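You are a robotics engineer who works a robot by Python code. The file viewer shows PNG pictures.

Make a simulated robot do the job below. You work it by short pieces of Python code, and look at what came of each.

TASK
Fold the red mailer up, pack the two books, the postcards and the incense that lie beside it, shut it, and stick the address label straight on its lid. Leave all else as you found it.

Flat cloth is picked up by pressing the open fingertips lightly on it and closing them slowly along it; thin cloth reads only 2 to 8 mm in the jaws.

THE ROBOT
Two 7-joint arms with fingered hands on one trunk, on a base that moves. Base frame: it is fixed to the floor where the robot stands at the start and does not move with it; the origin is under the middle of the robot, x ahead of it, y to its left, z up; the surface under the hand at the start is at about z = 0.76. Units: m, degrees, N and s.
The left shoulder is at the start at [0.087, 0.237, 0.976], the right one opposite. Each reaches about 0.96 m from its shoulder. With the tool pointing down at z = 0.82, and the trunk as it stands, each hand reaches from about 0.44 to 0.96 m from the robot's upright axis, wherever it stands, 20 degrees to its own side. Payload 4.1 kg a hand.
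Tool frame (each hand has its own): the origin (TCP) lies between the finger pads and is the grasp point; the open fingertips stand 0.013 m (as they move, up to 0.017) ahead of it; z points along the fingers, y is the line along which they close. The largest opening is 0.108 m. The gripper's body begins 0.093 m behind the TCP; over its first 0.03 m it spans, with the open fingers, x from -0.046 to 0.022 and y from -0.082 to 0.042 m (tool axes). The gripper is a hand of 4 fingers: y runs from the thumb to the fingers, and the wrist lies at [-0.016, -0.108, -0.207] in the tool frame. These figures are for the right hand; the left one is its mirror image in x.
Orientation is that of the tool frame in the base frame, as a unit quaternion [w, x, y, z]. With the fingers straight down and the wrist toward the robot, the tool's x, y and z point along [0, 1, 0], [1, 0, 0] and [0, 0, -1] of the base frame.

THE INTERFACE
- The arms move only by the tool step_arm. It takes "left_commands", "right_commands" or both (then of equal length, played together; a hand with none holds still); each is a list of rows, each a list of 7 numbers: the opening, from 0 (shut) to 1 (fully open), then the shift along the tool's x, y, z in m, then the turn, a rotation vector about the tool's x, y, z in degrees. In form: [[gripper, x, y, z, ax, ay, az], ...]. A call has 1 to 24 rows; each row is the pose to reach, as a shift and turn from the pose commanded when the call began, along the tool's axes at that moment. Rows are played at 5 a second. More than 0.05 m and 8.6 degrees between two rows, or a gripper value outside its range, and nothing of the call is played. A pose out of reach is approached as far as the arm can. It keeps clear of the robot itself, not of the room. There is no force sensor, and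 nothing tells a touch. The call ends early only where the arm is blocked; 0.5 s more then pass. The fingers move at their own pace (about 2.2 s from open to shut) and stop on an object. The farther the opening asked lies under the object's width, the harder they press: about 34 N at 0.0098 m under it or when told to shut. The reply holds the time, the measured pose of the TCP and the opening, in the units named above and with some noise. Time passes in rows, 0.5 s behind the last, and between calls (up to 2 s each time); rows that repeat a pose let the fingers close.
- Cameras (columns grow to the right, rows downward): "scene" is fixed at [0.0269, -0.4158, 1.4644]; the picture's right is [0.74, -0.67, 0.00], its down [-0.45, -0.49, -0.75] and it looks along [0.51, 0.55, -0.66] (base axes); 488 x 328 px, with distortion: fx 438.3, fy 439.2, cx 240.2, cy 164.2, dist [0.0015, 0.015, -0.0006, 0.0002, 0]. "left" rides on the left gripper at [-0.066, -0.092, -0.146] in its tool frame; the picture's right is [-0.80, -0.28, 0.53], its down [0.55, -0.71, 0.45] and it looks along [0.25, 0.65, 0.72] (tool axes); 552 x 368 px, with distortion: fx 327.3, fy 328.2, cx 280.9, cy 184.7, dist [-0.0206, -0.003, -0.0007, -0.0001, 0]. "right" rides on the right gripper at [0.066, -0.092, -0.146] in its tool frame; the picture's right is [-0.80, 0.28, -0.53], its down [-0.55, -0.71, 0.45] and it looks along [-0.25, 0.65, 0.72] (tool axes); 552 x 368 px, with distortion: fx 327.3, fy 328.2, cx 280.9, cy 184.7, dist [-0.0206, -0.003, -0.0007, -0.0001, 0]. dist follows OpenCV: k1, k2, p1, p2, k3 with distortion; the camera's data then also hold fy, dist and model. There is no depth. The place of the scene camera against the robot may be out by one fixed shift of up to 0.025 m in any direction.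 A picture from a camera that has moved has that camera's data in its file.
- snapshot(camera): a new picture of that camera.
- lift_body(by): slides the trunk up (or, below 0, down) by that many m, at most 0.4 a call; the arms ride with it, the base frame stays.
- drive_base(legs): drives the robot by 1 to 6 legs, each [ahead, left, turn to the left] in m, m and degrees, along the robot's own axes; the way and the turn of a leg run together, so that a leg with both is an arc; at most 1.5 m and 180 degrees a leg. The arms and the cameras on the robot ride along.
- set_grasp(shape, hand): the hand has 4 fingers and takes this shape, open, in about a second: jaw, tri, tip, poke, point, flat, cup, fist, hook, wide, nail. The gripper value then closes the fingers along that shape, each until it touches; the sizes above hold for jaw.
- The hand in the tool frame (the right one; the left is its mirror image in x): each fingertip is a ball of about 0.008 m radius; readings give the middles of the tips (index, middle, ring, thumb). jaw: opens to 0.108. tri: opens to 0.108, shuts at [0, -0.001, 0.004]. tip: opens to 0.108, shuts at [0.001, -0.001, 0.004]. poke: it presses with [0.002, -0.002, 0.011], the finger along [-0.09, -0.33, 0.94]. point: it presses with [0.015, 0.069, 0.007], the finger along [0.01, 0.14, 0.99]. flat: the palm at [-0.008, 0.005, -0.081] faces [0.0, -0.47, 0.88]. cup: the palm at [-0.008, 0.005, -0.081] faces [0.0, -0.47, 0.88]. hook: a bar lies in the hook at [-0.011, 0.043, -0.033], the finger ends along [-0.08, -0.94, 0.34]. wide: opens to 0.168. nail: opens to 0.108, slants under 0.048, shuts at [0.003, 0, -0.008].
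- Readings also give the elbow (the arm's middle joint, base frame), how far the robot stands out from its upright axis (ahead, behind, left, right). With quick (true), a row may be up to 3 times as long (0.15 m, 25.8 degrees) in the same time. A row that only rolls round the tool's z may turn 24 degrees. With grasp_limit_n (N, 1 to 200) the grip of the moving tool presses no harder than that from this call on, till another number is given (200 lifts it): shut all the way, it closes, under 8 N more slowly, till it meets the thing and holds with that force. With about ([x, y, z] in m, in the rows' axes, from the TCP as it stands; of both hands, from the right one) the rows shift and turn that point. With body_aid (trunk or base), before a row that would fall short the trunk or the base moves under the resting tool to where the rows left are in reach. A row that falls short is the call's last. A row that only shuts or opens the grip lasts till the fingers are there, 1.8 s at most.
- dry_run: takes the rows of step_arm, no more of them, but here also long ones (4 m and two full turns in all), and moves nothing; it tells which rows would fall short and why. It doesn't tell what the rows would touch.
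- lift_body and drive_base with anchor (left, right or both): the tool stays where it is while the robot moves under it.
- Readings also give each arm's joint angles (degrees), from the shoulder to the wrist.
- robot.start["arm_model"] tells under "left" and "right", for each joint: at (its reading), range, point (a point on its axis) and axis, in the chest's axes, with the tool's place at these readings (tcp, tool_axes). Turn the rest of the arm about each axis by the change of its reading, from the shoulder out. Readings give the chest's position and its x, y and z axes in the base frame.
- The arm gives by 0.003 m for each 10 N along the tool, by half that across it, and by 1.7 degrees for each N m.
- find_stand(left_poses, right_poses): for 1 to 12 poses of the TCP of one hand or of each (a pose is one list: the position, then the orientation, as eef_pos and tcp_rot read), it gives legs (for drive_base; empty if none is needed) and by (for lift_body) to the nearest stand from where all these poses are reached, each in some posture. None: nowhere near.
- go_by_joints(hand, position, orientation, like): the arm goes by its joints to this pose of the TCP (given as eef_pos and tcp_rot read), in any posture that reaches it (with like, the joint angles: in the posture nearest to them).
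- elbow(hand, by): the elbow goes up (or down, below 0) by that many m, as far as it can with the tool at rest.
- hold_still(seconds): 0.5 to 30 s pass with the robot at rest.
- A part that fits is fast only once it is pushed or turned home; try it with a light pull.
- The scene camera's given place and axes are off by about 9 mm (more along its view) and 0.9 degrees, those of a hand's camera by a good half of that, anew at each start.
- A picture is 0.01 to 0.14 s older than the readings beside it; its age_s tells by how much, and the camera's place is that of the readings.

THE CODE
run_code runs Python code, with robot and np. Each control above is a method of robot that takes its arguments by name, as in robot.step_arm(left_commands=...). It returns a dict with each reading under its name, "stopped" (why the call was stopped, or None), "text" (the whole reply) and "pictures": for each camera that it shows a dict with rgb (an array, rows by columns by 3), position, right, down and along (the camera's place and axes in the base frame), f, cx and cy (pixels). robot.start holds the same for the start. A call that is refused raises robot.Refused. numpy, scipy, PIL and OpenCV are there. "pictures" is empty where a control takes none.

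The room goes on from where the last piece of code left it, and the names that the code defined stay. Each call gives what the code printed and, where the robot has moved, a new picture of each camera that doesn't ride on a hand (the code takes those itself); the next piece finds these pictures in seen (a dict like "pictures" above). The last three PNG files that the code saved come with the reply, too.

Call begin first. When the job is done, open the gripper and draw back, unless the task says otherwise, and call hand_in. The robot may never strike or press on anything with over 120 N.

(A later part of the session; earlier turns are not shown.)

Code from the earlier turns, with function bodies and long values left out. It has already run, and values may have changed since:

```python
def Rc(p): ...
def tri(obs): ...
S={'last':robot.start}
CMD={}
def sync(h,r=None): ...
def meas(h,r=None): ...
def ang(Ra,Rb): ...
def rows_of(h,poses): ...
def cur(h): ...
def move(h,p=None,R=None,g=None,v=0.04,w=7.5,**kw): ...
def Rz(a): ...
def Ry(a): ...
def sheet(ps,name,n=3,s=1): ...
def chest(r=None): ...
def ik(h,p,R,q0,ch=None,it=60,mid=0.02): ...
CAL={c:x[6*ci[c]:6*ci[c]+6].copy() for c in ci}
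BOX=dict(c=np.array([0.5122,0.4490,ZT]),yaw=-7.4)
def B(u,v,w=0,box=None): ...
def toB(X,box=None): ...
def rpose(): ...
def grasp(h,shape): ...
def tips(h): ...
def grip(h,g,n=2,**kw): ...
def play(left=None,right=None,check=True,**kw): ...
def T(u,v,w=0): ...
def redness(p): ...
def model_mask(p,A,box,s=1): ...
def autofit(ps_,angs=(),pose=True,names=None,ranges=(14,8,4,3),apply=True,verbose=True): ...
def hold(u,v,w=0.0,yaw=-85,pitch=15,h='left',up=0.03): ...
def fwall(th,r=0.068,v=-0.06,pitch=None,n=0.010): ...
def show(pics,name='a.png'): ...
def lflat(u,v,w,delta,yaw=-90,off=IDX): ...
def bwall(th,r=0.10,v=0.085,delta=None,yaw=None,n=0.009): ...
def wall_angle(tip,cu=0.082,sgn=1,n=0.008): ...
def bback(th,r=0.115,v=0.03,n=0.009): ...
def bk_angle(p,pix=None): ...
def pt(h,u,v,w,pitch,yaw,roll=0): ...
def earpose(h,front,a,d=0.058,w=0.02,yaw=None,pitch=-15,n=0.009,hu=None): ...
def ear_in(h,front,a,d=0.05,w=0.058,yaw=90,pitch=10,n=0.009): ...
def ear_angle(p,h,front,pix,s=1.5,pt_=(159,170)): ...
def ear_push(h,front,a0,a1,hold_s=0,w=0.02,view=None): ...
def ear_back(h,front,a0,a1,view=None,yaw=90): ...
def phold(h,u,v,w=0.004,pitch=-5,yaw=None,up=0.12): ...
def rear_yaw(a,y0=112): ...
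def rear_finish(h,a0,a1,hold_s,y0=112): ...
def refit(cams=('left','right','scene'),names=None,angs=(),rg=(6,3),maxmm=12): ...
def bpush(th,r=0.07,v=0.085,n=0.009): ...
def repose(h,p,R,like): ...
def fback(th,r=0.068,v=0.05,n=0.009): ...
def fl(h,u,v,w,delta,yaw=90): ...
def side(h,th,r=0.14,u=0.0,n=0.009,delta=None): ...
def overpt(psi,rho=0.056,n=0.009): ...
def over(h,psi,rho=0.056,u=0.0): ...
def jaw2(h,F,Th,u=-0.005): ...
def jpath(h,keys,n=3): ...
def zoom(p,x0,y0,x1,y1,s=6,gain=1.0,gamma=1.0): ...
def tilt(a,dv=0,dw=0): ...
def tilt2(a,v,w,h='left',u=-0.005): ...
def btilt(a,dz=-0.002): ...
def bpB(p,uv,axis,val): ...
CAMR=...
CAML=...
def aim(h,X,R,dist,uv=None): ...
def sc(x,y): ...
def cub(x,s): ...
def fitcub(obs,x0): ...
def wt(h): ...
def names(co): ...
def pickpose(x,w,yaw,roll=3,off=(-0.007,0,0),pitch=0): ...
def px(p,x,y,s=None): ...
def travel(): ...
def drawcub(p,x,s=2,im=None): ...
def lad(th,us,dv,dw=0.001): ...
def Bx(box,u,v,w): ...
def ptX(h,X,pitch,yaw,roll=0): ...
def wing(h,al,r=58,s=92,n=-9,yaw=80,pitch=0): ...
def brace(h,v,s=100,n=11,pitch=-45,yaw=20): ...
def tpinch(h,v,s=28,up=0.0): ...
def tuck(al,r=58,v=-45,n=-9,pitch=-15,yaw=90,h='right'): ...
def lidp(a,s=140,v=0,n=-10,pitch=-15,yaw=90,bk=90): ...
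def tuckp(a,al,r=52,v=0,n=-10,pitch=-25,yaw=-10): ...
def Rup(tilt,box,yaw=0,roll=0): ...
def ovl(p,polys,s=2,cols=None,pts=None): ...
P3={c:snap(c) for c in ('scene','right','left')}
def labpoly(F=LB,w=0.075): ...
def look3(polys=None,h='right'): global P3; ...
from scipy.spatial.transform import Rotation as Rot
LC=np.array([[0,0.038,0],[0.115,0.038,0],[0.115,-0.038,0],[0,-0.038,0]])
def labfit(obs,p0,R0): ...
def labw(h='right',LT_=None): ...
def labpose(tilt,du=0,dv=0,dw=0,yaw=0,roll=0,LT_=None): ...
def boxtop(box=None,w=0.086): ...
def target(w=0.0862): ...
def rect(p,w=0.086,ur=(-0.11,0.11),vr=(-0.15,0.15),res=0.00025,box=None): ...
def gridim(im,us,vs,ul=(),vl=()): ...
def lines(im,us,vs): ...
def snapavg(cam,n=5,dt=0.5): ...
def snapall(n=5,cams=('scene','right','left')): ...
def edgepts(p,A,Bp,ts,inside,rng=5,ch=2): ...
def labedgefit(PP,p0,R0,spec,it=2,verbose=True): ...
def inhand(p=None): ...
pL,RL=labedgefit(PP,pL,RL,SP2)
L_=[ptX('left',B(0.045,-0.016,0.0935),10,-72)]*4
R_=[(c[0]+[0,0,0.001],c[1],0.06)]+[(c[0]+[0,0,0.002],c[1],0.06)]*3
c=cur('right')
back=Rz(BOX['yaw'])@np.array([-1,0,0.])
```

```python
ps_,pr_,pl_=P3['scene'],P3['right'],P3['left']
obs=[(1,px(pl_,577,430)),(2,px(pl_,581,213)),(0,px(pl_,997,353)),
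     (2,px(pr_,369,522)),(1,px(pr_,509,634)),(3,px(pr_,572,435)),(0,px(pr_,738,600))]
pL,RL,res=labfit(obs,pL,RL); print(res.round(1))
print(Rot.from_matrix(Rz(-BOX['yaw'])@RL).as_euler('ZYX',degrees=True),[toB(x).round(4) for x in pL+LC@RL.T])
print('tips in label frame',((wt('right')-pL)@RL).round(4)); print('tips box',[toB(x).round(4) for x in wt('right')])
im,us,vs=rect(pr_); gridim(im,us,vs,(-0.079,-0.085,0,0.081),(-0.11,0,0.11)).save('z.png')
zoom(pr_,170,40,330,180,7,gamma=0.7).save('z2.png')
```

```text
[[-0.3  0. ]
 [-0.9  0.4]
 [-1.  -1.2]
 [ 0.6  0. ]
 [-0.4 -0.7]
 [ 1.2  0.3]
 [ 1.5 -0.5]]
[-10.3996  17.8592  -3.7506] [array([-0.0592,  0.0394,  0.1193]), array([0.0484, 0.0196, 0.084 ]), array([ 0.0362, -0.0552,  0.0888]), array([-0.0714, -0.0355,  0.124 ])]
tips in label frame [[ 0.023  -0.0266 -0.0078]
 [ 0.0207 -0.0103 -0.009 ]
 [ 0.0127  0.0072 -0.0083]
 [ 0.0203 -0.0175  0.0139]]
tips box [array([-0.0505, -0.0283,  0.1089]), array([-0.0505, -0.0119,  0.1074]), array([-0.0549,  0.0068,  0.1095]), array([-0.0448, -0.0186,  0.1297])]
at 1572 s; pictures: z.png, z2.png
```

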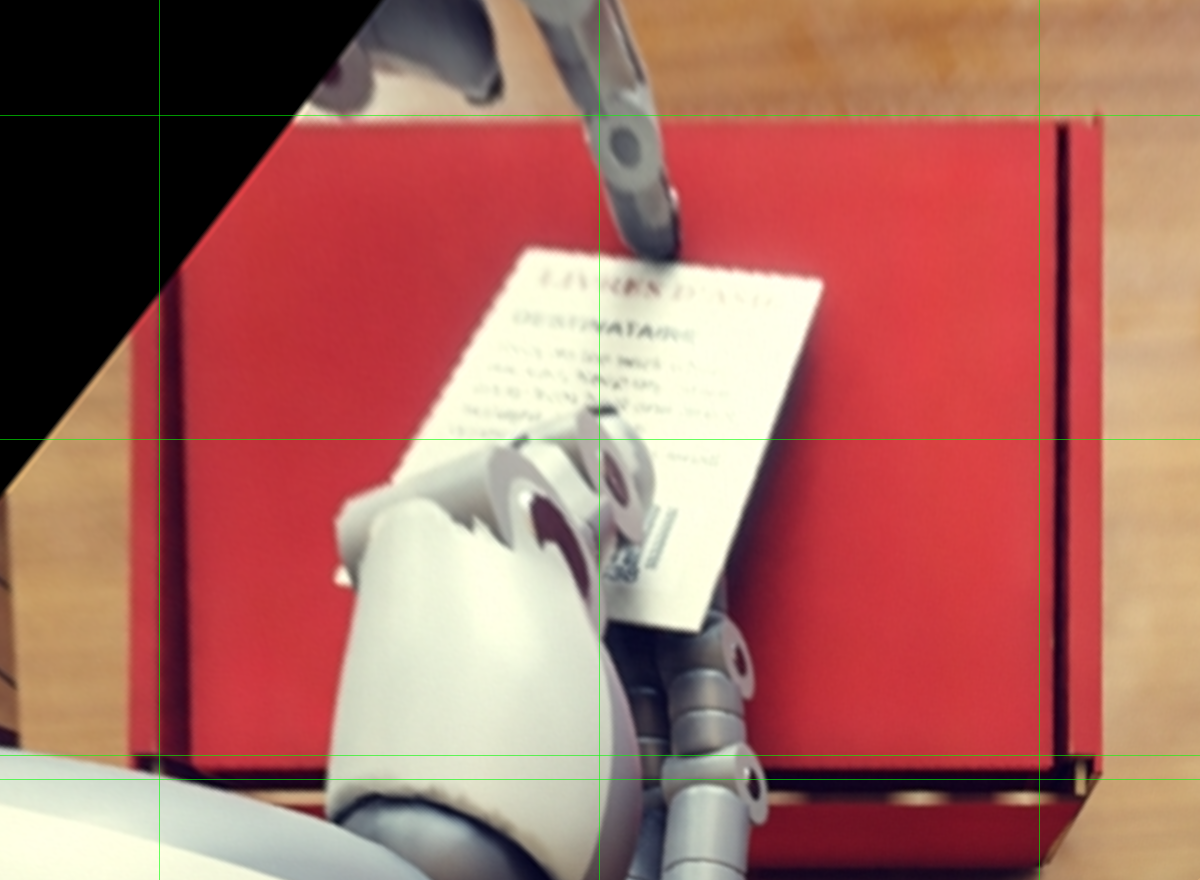

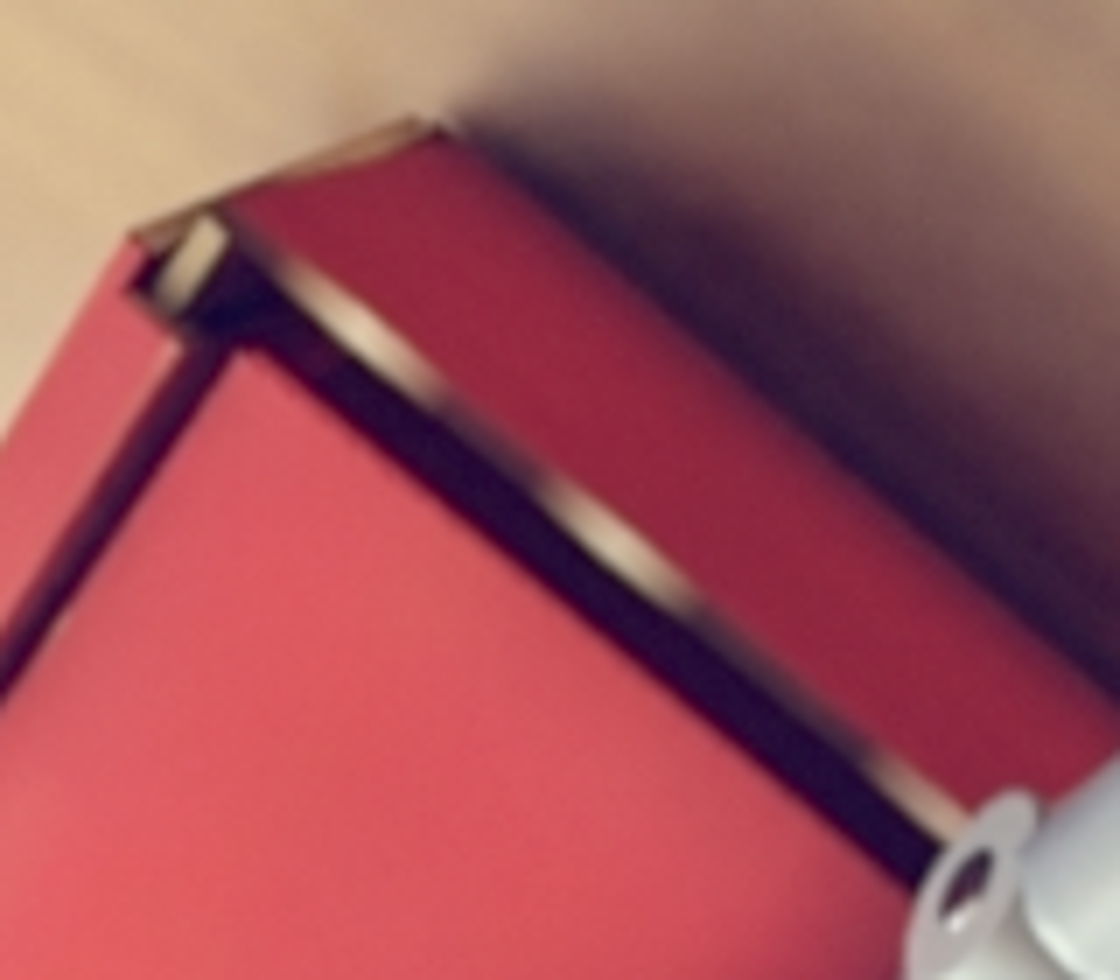

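```python
move('left',*ptX('left',B(0.050,-0.016,0.100),10,-72),v=0.003)
move('left',*ptX('left',B(0.058,-0.016,0.125),10,-72),v=0.008)
grip('right',0.0,n=5,grasp_limit_n=5)
c=cur('right'); move('right',c[0]+[0,0,0.012],v=0.003)
S['last']=robot.hold_still(seconds=0.5)
print(tips('right').round(4))
look3([target()],h='left')
zoom(P3['scene'],60,30,200,140,8).save('scene.png')
```

```text
[[ 0.0085  0.0066  0.004 ]
 [-0.01    0.0039  0.0041]
 [-0.028   0.0009 -0.0004]
 [ 0.0005 -0.0079  0.0041]]
at 1578 s; pictures: scene, right.png, left.png, scene.png
```

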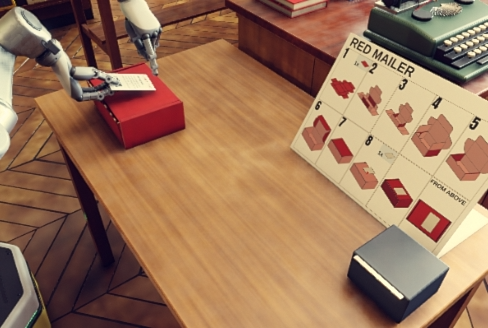

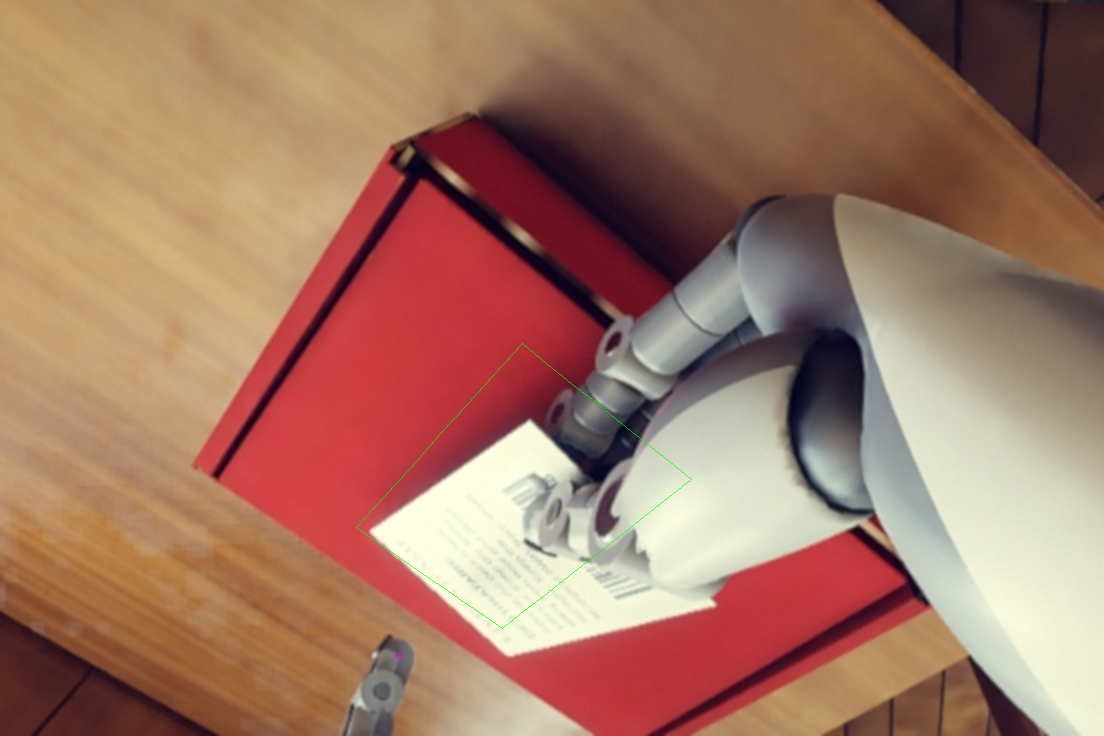

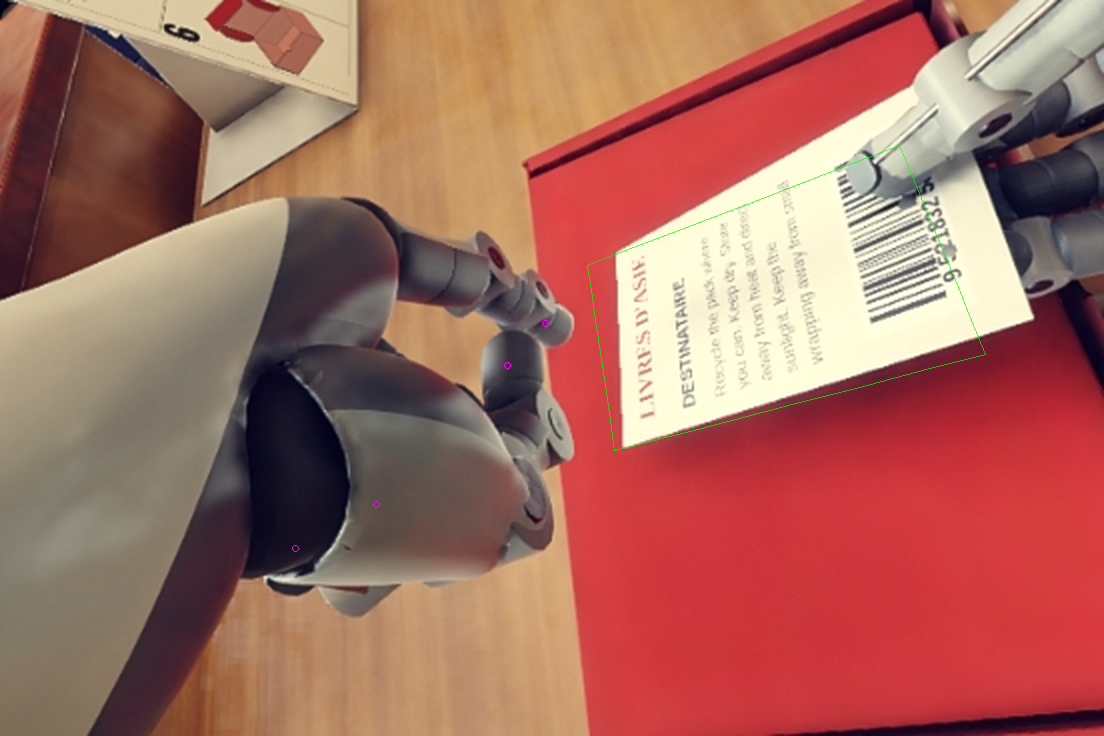

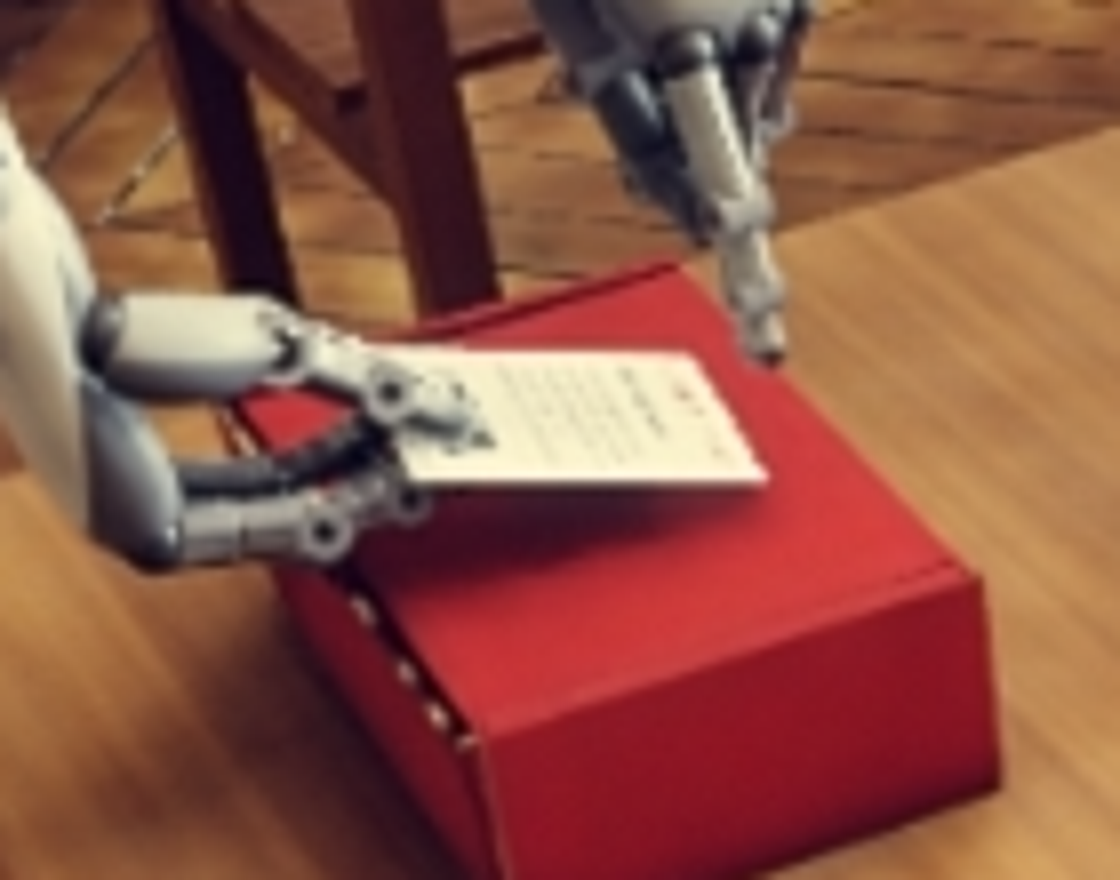

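```python
move('left',*ptX('left',B(0.058,0.0,0.22),10,-72),v=0.02)
grasp('left','tri')
for g in (0.85,0.70,0.68):
    grip('left',g,n=3)
    T_=[]
    for k in range(4):
        S['last']=robot.hold_still(seconds=0.5); T_.append(tips('left'))
    print(g,S['last']['left_grip_width'],np.mean(T_,0).round(4).tolist())
    if g==0.70: TT=np.mean(T_,0)
grip('left',0.9,n=3)
PP=snapall(3); Pm,Rm=S['mr']
for c in ('left','right'): ovl(PP[c],[target()],s=2).save(c+'.png')
zoom(PP['scene'],60,10,200,140,8).save('scene.png')
print(S['last']['chest position'],rpose())
```

```text
0.85 0.0911 [[-0.009, 0.0528, 0.0037], [0.01, 0.0528, 0.0039], [0.0258, -0.008, -0.0598], [0.0063, -0.0524, 0.003]]
0.7 0.0756 [[-0.0102, 0.046, 0.0032], [0.0097, 0.0456, 0.0042], [0.0258, -0.008, -0.0598], [0.0052, -0.0464, 0.0025]]
0.68 0.0731 [[-0.0091, 0.0438, 0.0039], [0.0092, 0.0451, 0.0037], [0.0264, -0.0073, -0.0592], [0.005, -0.0443, 0.004]]
[-0.1492, 0.731, 1.2669] [ -0.1719   0.7397 -10.6   ]
at 1595 s; pictures: scene, left.png, right.png, scene.png
```

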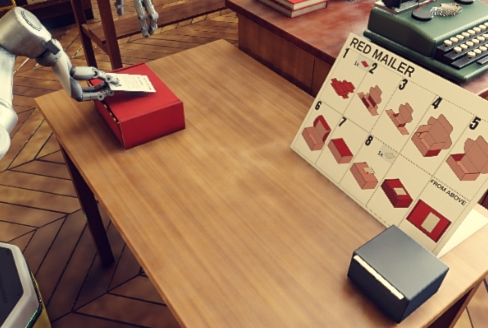

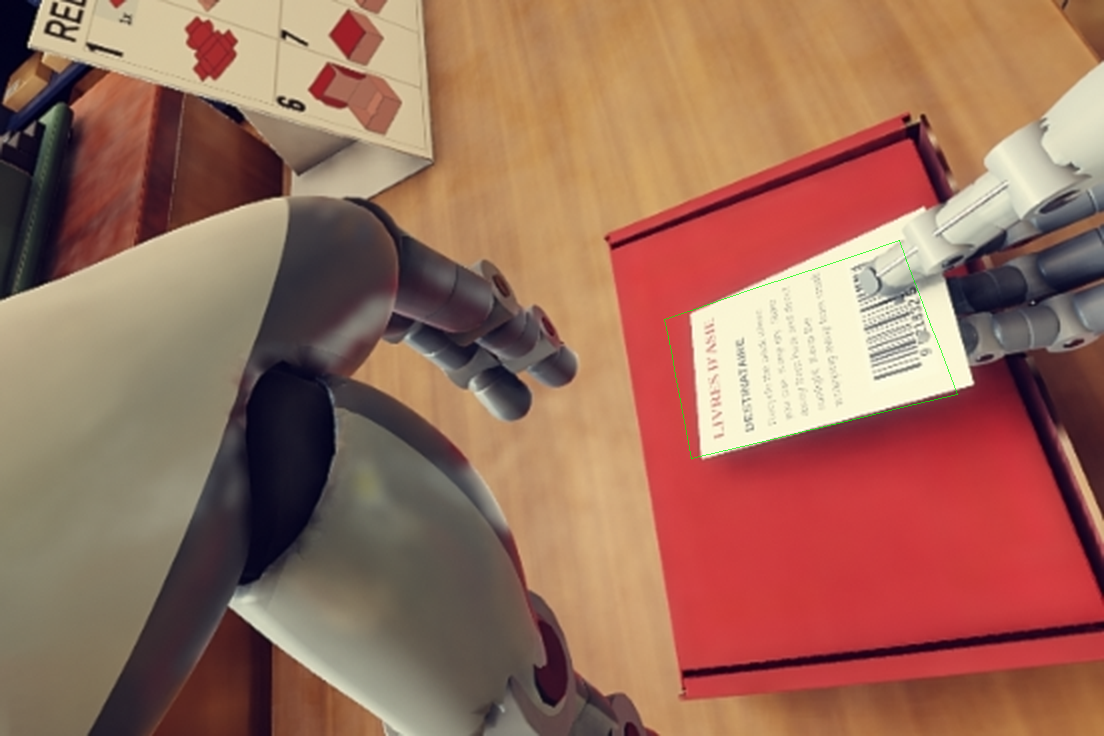

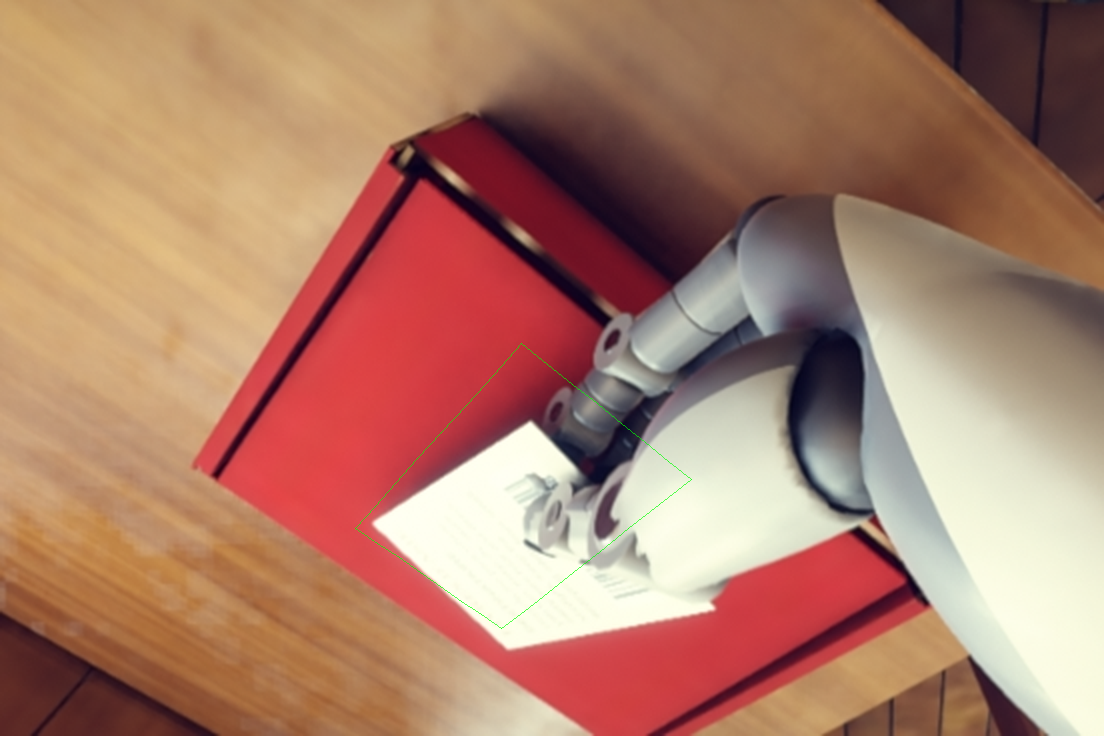

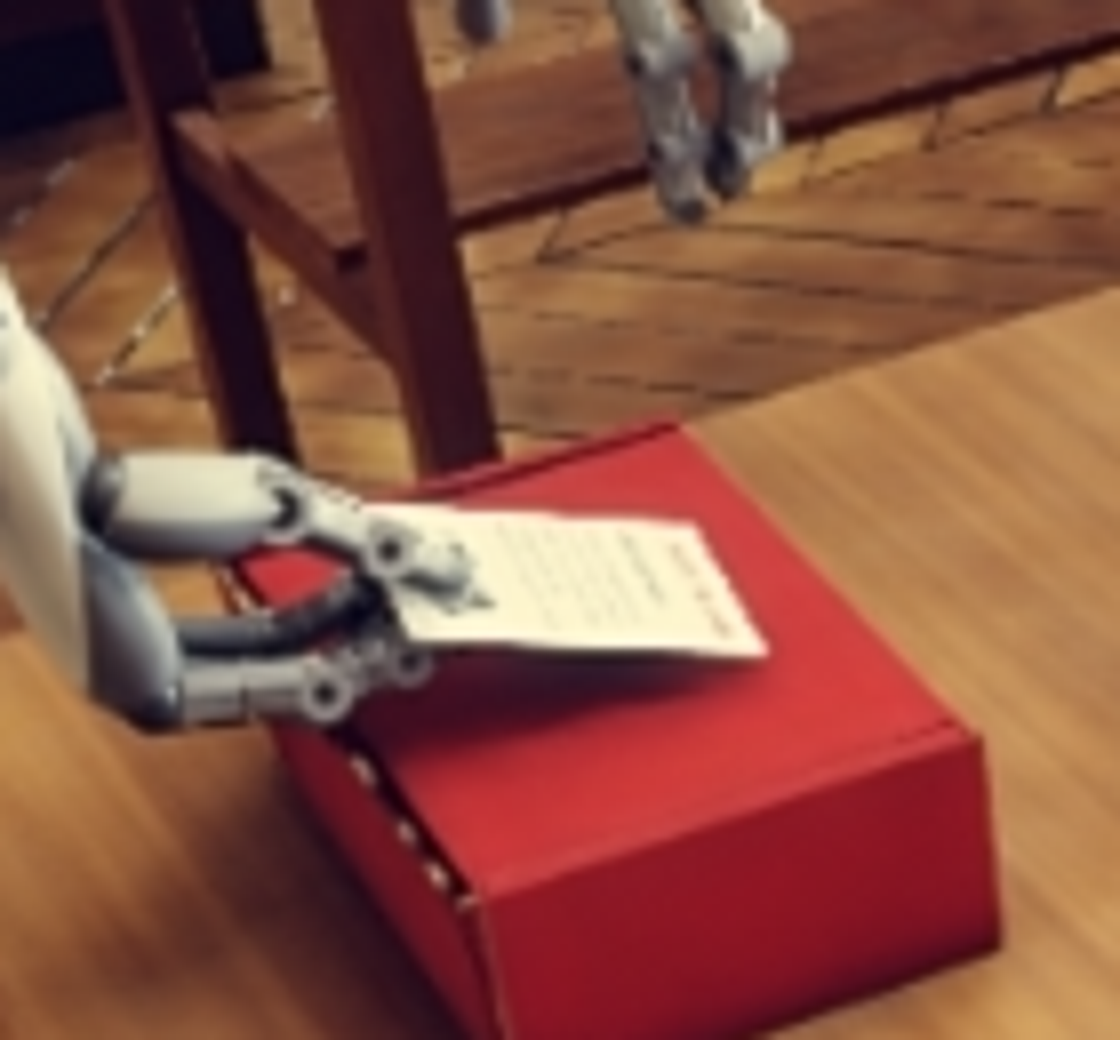

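```python
ps_,pr_,pl_=PP['scene'],PP['right'],PP['left']
obs=[(1,px(pl_,702,459)),(2,px(pl_,690,313)),(0,px(pl_,974,383)),(3,px(pl_,924,207)),
     (2,px(pr_,373,524)),(1,px(pr_,507,650)),(3,px(pr_,532,422)),(0,px(pr_,716,610))]
pL,RL,res=labfit(obs,pL,RL); print(res.round(1).tolist())
SP3=[('left',0,0.05,0.95),('left',1,0.08,0.92),('left',2,0.05,0.9),('left',3,0.8,0.95),
      ('right',0,0.1,0.95),('right',1,0.08,0.92),('right',2,0.05,0.95),('right',3,0.03,0.15),
      ('scene',0,0.3,0.95),('scene',1,0.1,0.9),('scene',2,0.05,0.8)]
pL,RL=labedgefit(PP,pL,RL,SP3)
LT=dict(p=Rm.T@(pL-Pm),R=Rm.T@RL)
print('tips in label frame',((Pm+tips('right')@Rm.T-pL)@RL).round(4))
for name,o in dict(lidFR=[px(pl_,912,140),px(pr_,421,178)],lidBR=[px(pl_,613,249),px(pr_,221,480)],wallBR=[px(pl_,605,238),px(pr_,194,466)],wallFR=[px(pl_,908,114),px(pr_,391,148)]).items():
    X_,e=tri(o); print(name,toB(X_).round(4),np.round(e,1))
sheet([zoom(pl_,420,40,552,140,7,gamma=0.7),zoom(pr_,170,45,302,145,7,gamma=0.7)],'z.png',n=1)
```

```text
[[-1.6, -1.1], [-0.7, -0.0], [-1.7, -0.7], [-0.9, -1.3], [0.9, 0.0], [1.4, -0.3], [1.2, 0.1], [1.4, -0.5]]
n 110 rms 0.84 bloom 0.63 ypr [-3.27 19.9   5.1 ]
[[-0.0579, 0.029, 0.1367], [0.0501, 0.0229, 0.0976], [0.0435, -0.0526, 0.0912], [-0.0645, -0.0464, 0.1304]]
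tips in label frame [[ 0.0182 -0.0212 -0.0067]
 [ 0.0163 -0.0019 -0.007 ]
 [ 0.0119  0.0156 -0.0069]
 [ 0.015  -0.0107  0.0066]]
lidFR [-0.0781 -0.1122  0.0792] [1.7 2.6]
lidBR [ 0.0801 -0.1114  0.0855] [0.4 0.6]
wallBR [ 0.0853 -0.1235  0.0827] [0.9 1.5]
wallFR [-0.0806 -0.1239  0.0832] [1.  1.6]
at 1595 s; pictures: z.png
```

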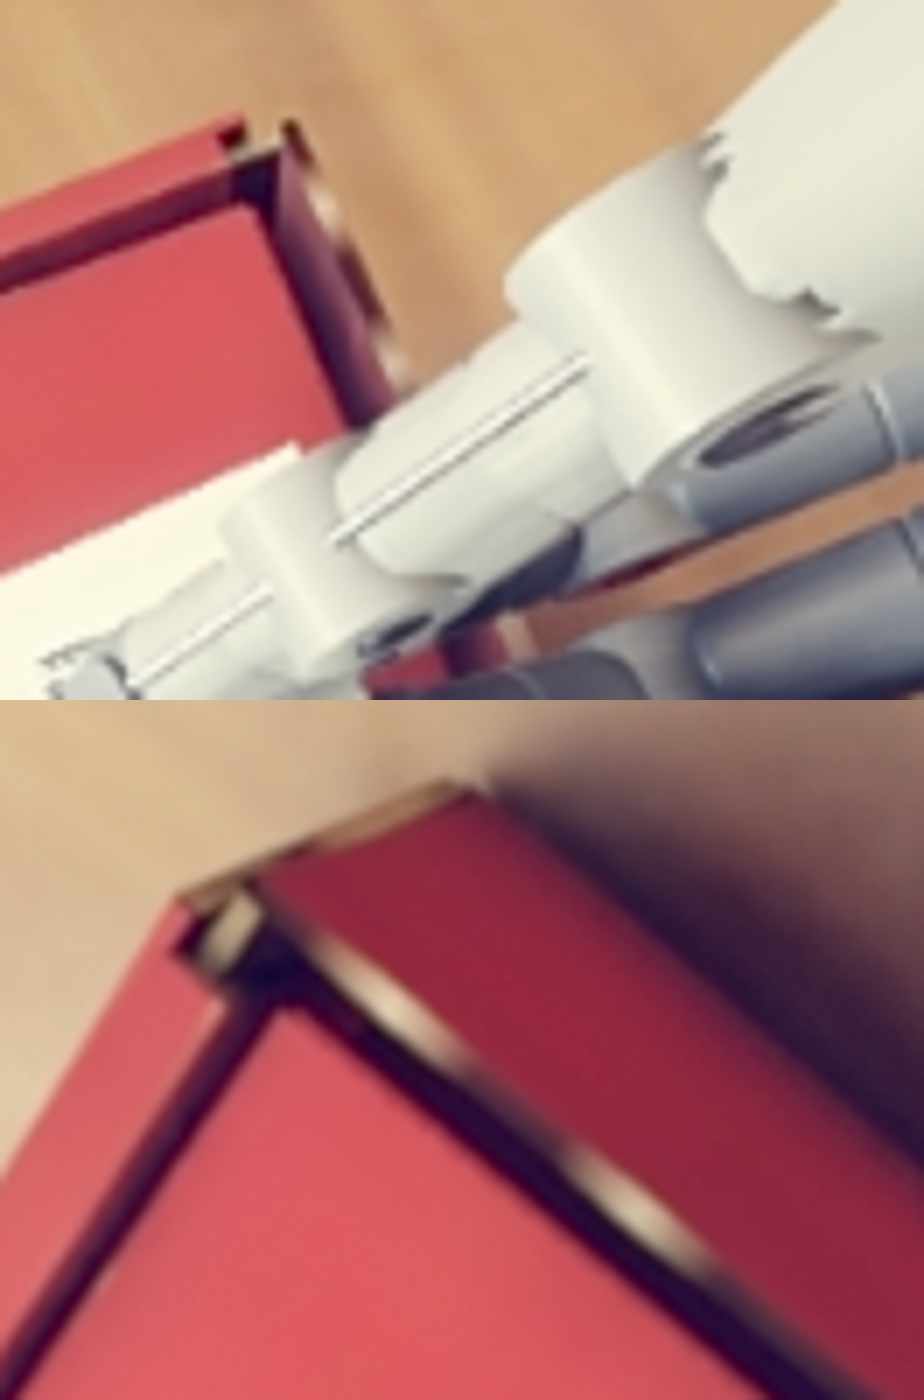

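```python
pR,RR=labpose(16,dw=0.013,du=-0.002,yaw=-0.1,dv=-0.001)
move('right',pR,RR,v=0.004,w=2)
DF=np.diag([1.,-1,-1])
def leftgrip(pL,RL,x=0.060,z=0.0042): return pL+RL@np.array([x,0,z]),RL@DF
pLw=pR+RR@LT['p']; RLw=RR@LT['R']
pg,Rg=leftgrip(pLw,RLw)
RF=Rz(BOX['yaw'])@Ry(-2); pF=np.ravel(B(-0.0575,-0.02,0.089))
pf,Rf=leftgrip(pF,RF)
for nm,(p,R) in dict(above=(pg+RLw[:,2]*0.04,Rg),grip=(pg,Rg),flat=(pf,Rf)).items():
    print(nm,toB(p).round(3),robot.dry_run(left_commands=rows_of('left',[(p,R,0.9)]))['text'].split('fingertips')[0][:400])
    for dz in (0,-0.05,-0.1):
        ch=chest(); q,e,a,pts=ik('left',p,R,S['last']['left_joint angles'],(ch[0]+[0,0,dz],ch[1])); print('   ',dz,q.round(),round(e,4))
for dz in (0,-0.05,-0.1):
    ch=chest(); q,e,a,pts=ik('right',pR+back*0.08,RR,S['last']['right_joint angles'],(ch[0]+[0,0,dz],ch[1])); print('R   ',dz,q.round(),round(e,4),pts[3].round(3))
```

```text
above [ 0.015 -0.02   0.157] left hand would fall short: row 1 (row 1: the arm is stretched; short by 0.057 m and 11.0 degrees; no clear posture reaches the last pose from here; it does with the base 0.1 m ahead and 0.0 to the left; it does with the tool turned by [-6.0, -29.0, 0.0] degrees about the base axes; with body_aid the robot looks for a place from which the rows are in reach)
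left 
    0 [ 83.  -6. -41.  12.  92. -78. -61.] 0.0196
    -0.05 [ 87.  -5. -39.  12.  92. -81. -59.] 0.0098
    -0.1 [ 88.  -2. -38.  21.  91. -84. -52.] 0.0011
grip [ 0.004 -0.02   0.118] left hand would fall short: row 1 (row 1: the arm is stretched; short by 0.066 m and 11.0 degrees; no clear posture reaches the last pose from here; it does with the base 0.1 m ahead and 0.0 to the left and the trunk moved by -0.15; it does with the tool turned by [-6.0, -29.0, 0.0] degrees about the base axes; with body_aid the robot looks for a place from which the rows are in reach)
left 
    0 [ 80.  -7. -43.  12.  92. -75. -63.] 0.0199
    -0.05 [ 83.  -5. -41.  15.  92. -79. -59.] 0.0064
    -0.1 [ 83.   3. -52.  31. 103. -78. -48.] 0.0
flat [ 0.002 -0.02   0.095] every row is in reach
left 
    0 [ 71.  11. -70.  57.  92. -51. -42.] 0.0
    -0.05 [ 74.  14. -70.  64.  93. -52. -36.] 0.0
    -0.1 [ 78.  17. -70.  68.  94. -54. -32.] 0.0
R    0 [  37.   42.  -77.  125.    4.  -92. -101.] 0.0 [0.059 0.234 1.034]
R    -0.05 [ 44.  45. -78. 132.  11. -97. -97.] 0.0 [0.086 0.222 1.021]
R    -0.1 [ 53.  48. -80. 138.  19. -99. -92.] 0.0 [0.117 0.212 1.025]
at 1596 s; pictures: scene
```

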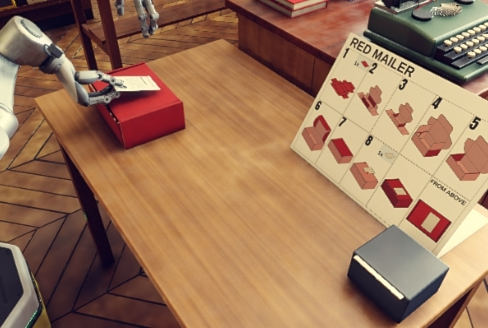

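```python
ch=chest()
for dh in (-15,-25):
  for fw in (0,0.03):
    for dz in (0,-0.04):
        c2=(ch[0]+[0,0,dz]-back*fw,Rz(dh)@ch[1]); o=[]
        for h,p,R in (('left',pg+RLw[:,2]*0.04,Rg),('left',pg,Rg),('left',pf,Rf),('right',pR,RR),('right',pR+back*0.1,RR)):
            q,e,a,pts=ik(h,p,R,S['last'][h+'_joint angles'],c2); o.append('%s %.3f'%(q.round().astype(int).tolist(),e))
        print(dh,fw,dz,*o,sep='\n    ')
```

```text
-15
    0
    0
    [68, 29, -58, 60, 105, -67, -37] 0.000
    [65, 28, -59, 60, 103, -65, -38] 0.000
    [66, 36, -76, 81, 88, -41, -25] 0.000
    [55, 26, -83, 103, 17, -77, -106] 0.000
    [47, 29, -85, 119, 8, -89, -104] 0.000
-15
    0
    -0.04
    [70, 31, -58, 64, 106, -68, -33] 0.000
    [67, 31, -59, 65, 105, -66, -34] 0.000
    [69, 39, -76, 85, 89, -43, -22] 0.000
    [60, 28, -83, 108, 21, -80, -105] 0.000
    [52, 31, -85, 124, 13, -92, -101] 0.000
-15
    0.03
    0
    [66, 33, -61, 72, 104, -63, -30] 0.000
    [64, 32, -63, 71, 103, -60, -32] 0.000
    [67, 39, -81, 89, 83, -37, -16] 0.000
    [53, 27, -84, 108, 14, -81, -105] 0.000
    [43, 30, -85, 122, 4, -92, -104] 0.000
-15
    0.03
    -0.04
    [69, 35, -61, 75, 105, -64, -27] 0.000
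    [66, 34, -63, 75, 104, -61, -28] 0.000
    [70, 41, -80, 92, 84, -39, -14] 0.000
    [58, 29, -84, 113, 19, -84, -103] 0.000
    [49, 31, -86, 128, 9, -96, -101] 0.000
-25
    0
    0
    [61, 46, -59, 76, 107, -61, -31] 0.000
    [59, 45, -60, 75, 105, -58, -32] 0.000
    [63, 52, -80, 92, 85, -34, -16] 0.000
    [61, 15, -88, 94, 20, -72, -109] 0.000
    [53, 21, -89, 112, 11, -84, -106] 0.000
-25
    0
    -0.04
    [64, 48, -59, 79, 108, -63, -28] 0.000
    [61, 47, -60, 79, 107, -59, -29] 0.000
    [66, 54, -79, 96, 86, -36, -14] 0.000
    [65, 17, -87, 99, 24, -75, -108] 0.000
    [59, 22, -89, 117, 16, -87, -103] 0.000
-25
    0.03
    0
    [61, 49, -62, 84, 106, -56, -25] 0.000
    [58, 48, -64, 84, 104, -54, -27] 0.000
    [63, 53, -84, 99, 77, -31, -7] 0.000
    [59, 17, -88, 100, 17, -76, -108] 0.000
    [50, 22, -90, 116, 8, -87, -105] 0.000
-25
    0.03
    -0.04
    [64, 52, -62, 87, 107, -58, -23] 0.000
    [61, 50, -64, 87, 106, -55, -23] 0.000
    [66, 56, -83, 102, 79, -33, -5] 0.000
    [63, 19, -87, 105, 21, -79, -106] 0.000
    [56, 23, -90, 122, 13, -91, -102] 0.000
at 1596 s; pictures: none, as the robot has not moved
```

```python
move('right',pR+[0,0,0.02],v=0.005)
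r=robot.drive_base(legs=[[0,0,-15]],anchor='both'); S['last']=r; sync('left'); sync('right'); print(rpose(),r['stopped'],CMD['right']['g'],CMD['left']['g'])
CMD['right']['g']=0.0; CMD['left']['g']=0.9
move('right',pR,RR,v=0.005,w=2)
move('left',pg+RLw[:,2]*0.09,Rg,v=0.02,w=5)
move('left',pg+RLw[:,2]*0.035,Rg,v=0.015)
PP=snapall(3); Pm,Rm=S['mr']
for c in ('left','right'): ovl(PP[c],[labw(),boxtop()],s=2,pts=wt('left')).save(c+'.png')
zoom(PP['scene'],60,10,200,140,8).save('scene.png')
```

```text
[ -0.1748   0.7368 -25.7   ] None 0.0 0.9
at 1608 s; pictures: scene, left.png, right.png, scene.png
```

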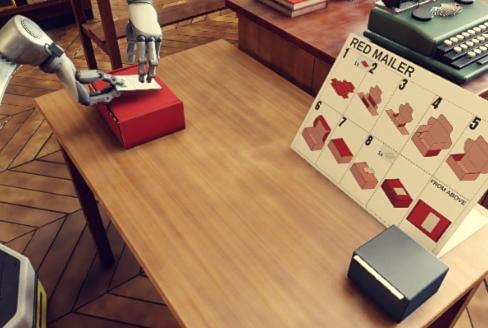

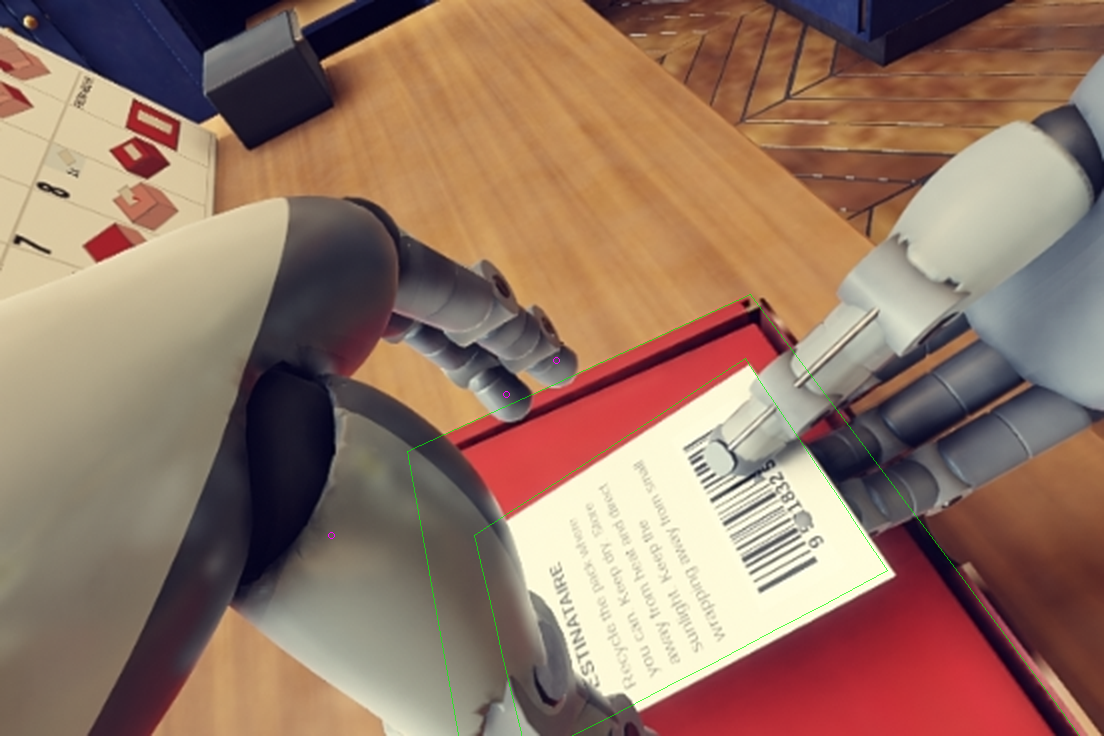

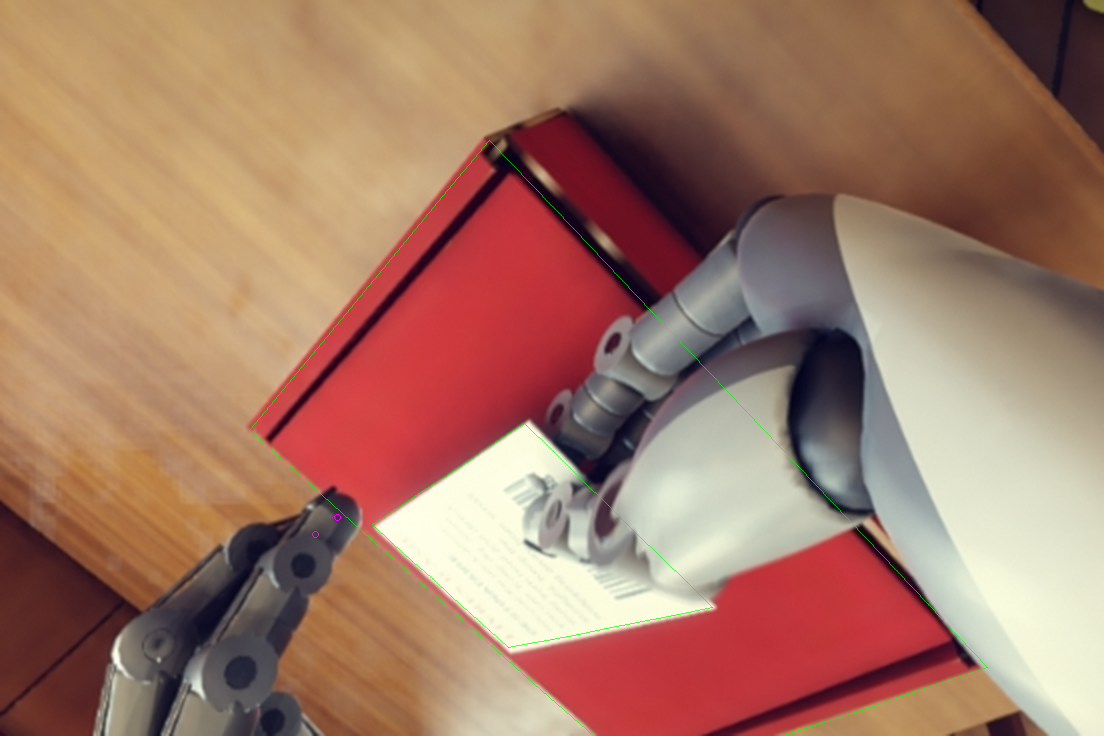

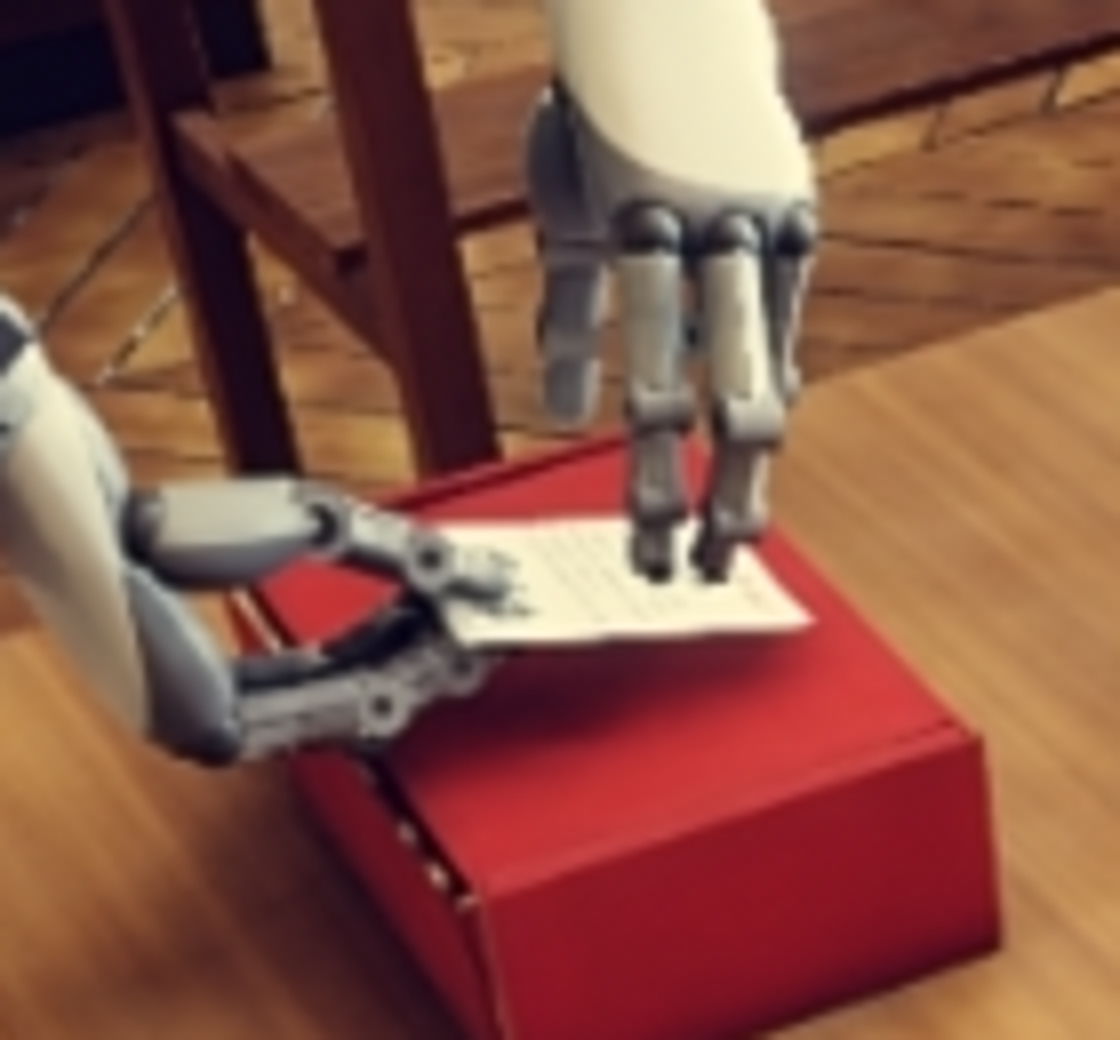

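```python
def meanpose(h,n=4):
    M=[];T_=[]
    for k in range(n):
        S['last']=robot.hold_still(seconds=0.5); M.append(meas(h)); T_.append(tips(h))
    return np.mean([m[0] for m in M],0),Rot.from_matrix([m[1] for m in M]).mean().as_matrix(),np.mean(T_,0)
def toolofcam(p):
    C=CAML if p['cam']=='left' else CAMR
    Rt=Rc(p)@np.array([C['right'],C['down'],C['along']]); return p['position']-Rt@C['pos'],Rt
print(CAML,CAL)
SL4=[('left',0,0.03,0.65),('left',2,0.2,0.95),('left',3,0.6,0.97),('left',3,0.02,0.1)]
SR4=[('right',0,0.1,0.95),('right',1,0.08,0.92),('right',2,0.05,0.95),('right',3,0.03,0.15)]
p0,R0=Pm+Rm@LT['p'],Rm@LT['R']
a=labedgefit(PP,p0,R0,SL4,it=3); b=labedgefit(PP,p0,R0,SR4,it=3); c=labedgefit(PP,p0,R0,SL4+SR4,it=3)
Pl,Rl,Tl=meanpose('left')
for (p_,R_) in (a,b,c): print(((Pl+Tl@Rl.T-p_)@R_).round(4).tolist())
print('cmd-meas',(CMD['left']['p']-Pl).round(4),ang(CMD['left']['R'],Rl))
```

```text
{'pos': array([-0.0635, -0.0847, -0.1439]), 'right': array([-0.7938, -0.2828,  0.5385]), 'down': array([ 0.5537, -0.7026,  0.4471]), 'along': array([0.2519, 0.653 , 0.7142])} {'left': array([-0.003 , -0.0044,  0.0074, -0.0003, -0.0029,  0.0053]), 'right': array([-0.0014,  0.0018, -0.0078,  0.0078, -0.0046, -0.007 ]), 'scene': array([0.0053, 0.0172, 0.0029, 0.0049, 0.0074, 0.0099])}
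n 35 rms 0.07 bloom 0.0 ypr [ 0.71 14.32 -9.11]
[[-0.0589, 0.0131, 0.1144], [0.0525, 0.0145, 0.086], [0.0564, -0.0605, 0.0976], [-0.055, -0.0619, 0.1261]]
n 40 rms 0.1 bloom 0.47 ypr [ 0.37 15.44  0.88]
[[-0.055, 0.0158, 0.1335], [0.0559, 0.0165, 0.1029], [0.0561, -0.0595, 0.1018], [-0.0548, -0.0602, 0.1324]]
n 76 rms 0.48 bloom 1.13 ypr [ 0.58 15.51  0.81]
[[-0.0536, 0.0168, 0.1315], [0.0572, 0.0179, 0.1007], [0.0577, -0.0581, 0.0997], [-0.0531, -0.0592, 0.1304]]
[[0.049, -0.0595, 0.0351], [0.0695, -0.0598, 0.0348], [0.0889, -0.0081, 0.1066], [0.0684, 0.0506, 0.0539]]
[[0.0498, -0.0545, 0.0332], [0.0703, -0.0547, 0.0333], [0.0881, 0.0089, 0.0953], [0.0685, 0.0573, 0.0328]]
[[0.0475, -0.0557, 0.0346], [0.068, -0.056, 0.0348], [0.086, 0.0074, 0.0969], [0.0666, 0.056, 0.0345]]
cmd-meas [0.     0.0013 0.    ] 0.3298254439968654
at 1611 s; pictures: scene
```

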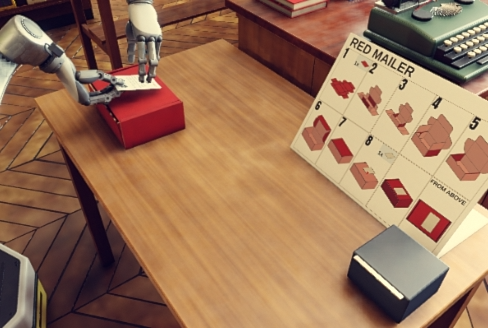

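```python
pL,RL=c
pg,Rg=leftgrip(pL,RL,x=0.056,z=0.0028)
pg=pg+(CMD['left']['p']-Pl)*0.5
move('left',pg+RL[:,2]*0.012,Rg,v=0.008)
move('left',pg,Rg,v=0.004)
grip('left',0.78,n=3)
PP=snapall(3); Pm,Rm=S['mr']
SL5=[('left',0,0.03,0.35),('left',2,0.7,0.95),('left',3,0.6,0.97),('left',3,0.02,0.1)]
SR5=[('right',0,0.1,0.3),('right',0,0.7,0.95),('right',1,0.5,0.92),('right',2,0.7,0.95),('right',3,0.03,0.15)]
Pl,Rl,Tl=meanpose('left',3)
print(((Pl+Tl@Rl.T-pL)@RL).round(4).tolist())
for cc in ('left','right'): ovl(PP[cc],[pL+LC@RL.T],s=2,pts=Pl+Tl@Rl.T).save(cc+'.png')
zoom(PP['scene'],60,10,200,140,8).save('scene.png')
```

```text
[[0.0488, -0.0485, -0.0008], [0.0665, -0.0493, -0.0008], [0.0845, 0.0075, 0.0634], [0.0635, 0.05, 0.0004]]
at 1618 s; pictures: scene, left.png, right.png, scene.png
```

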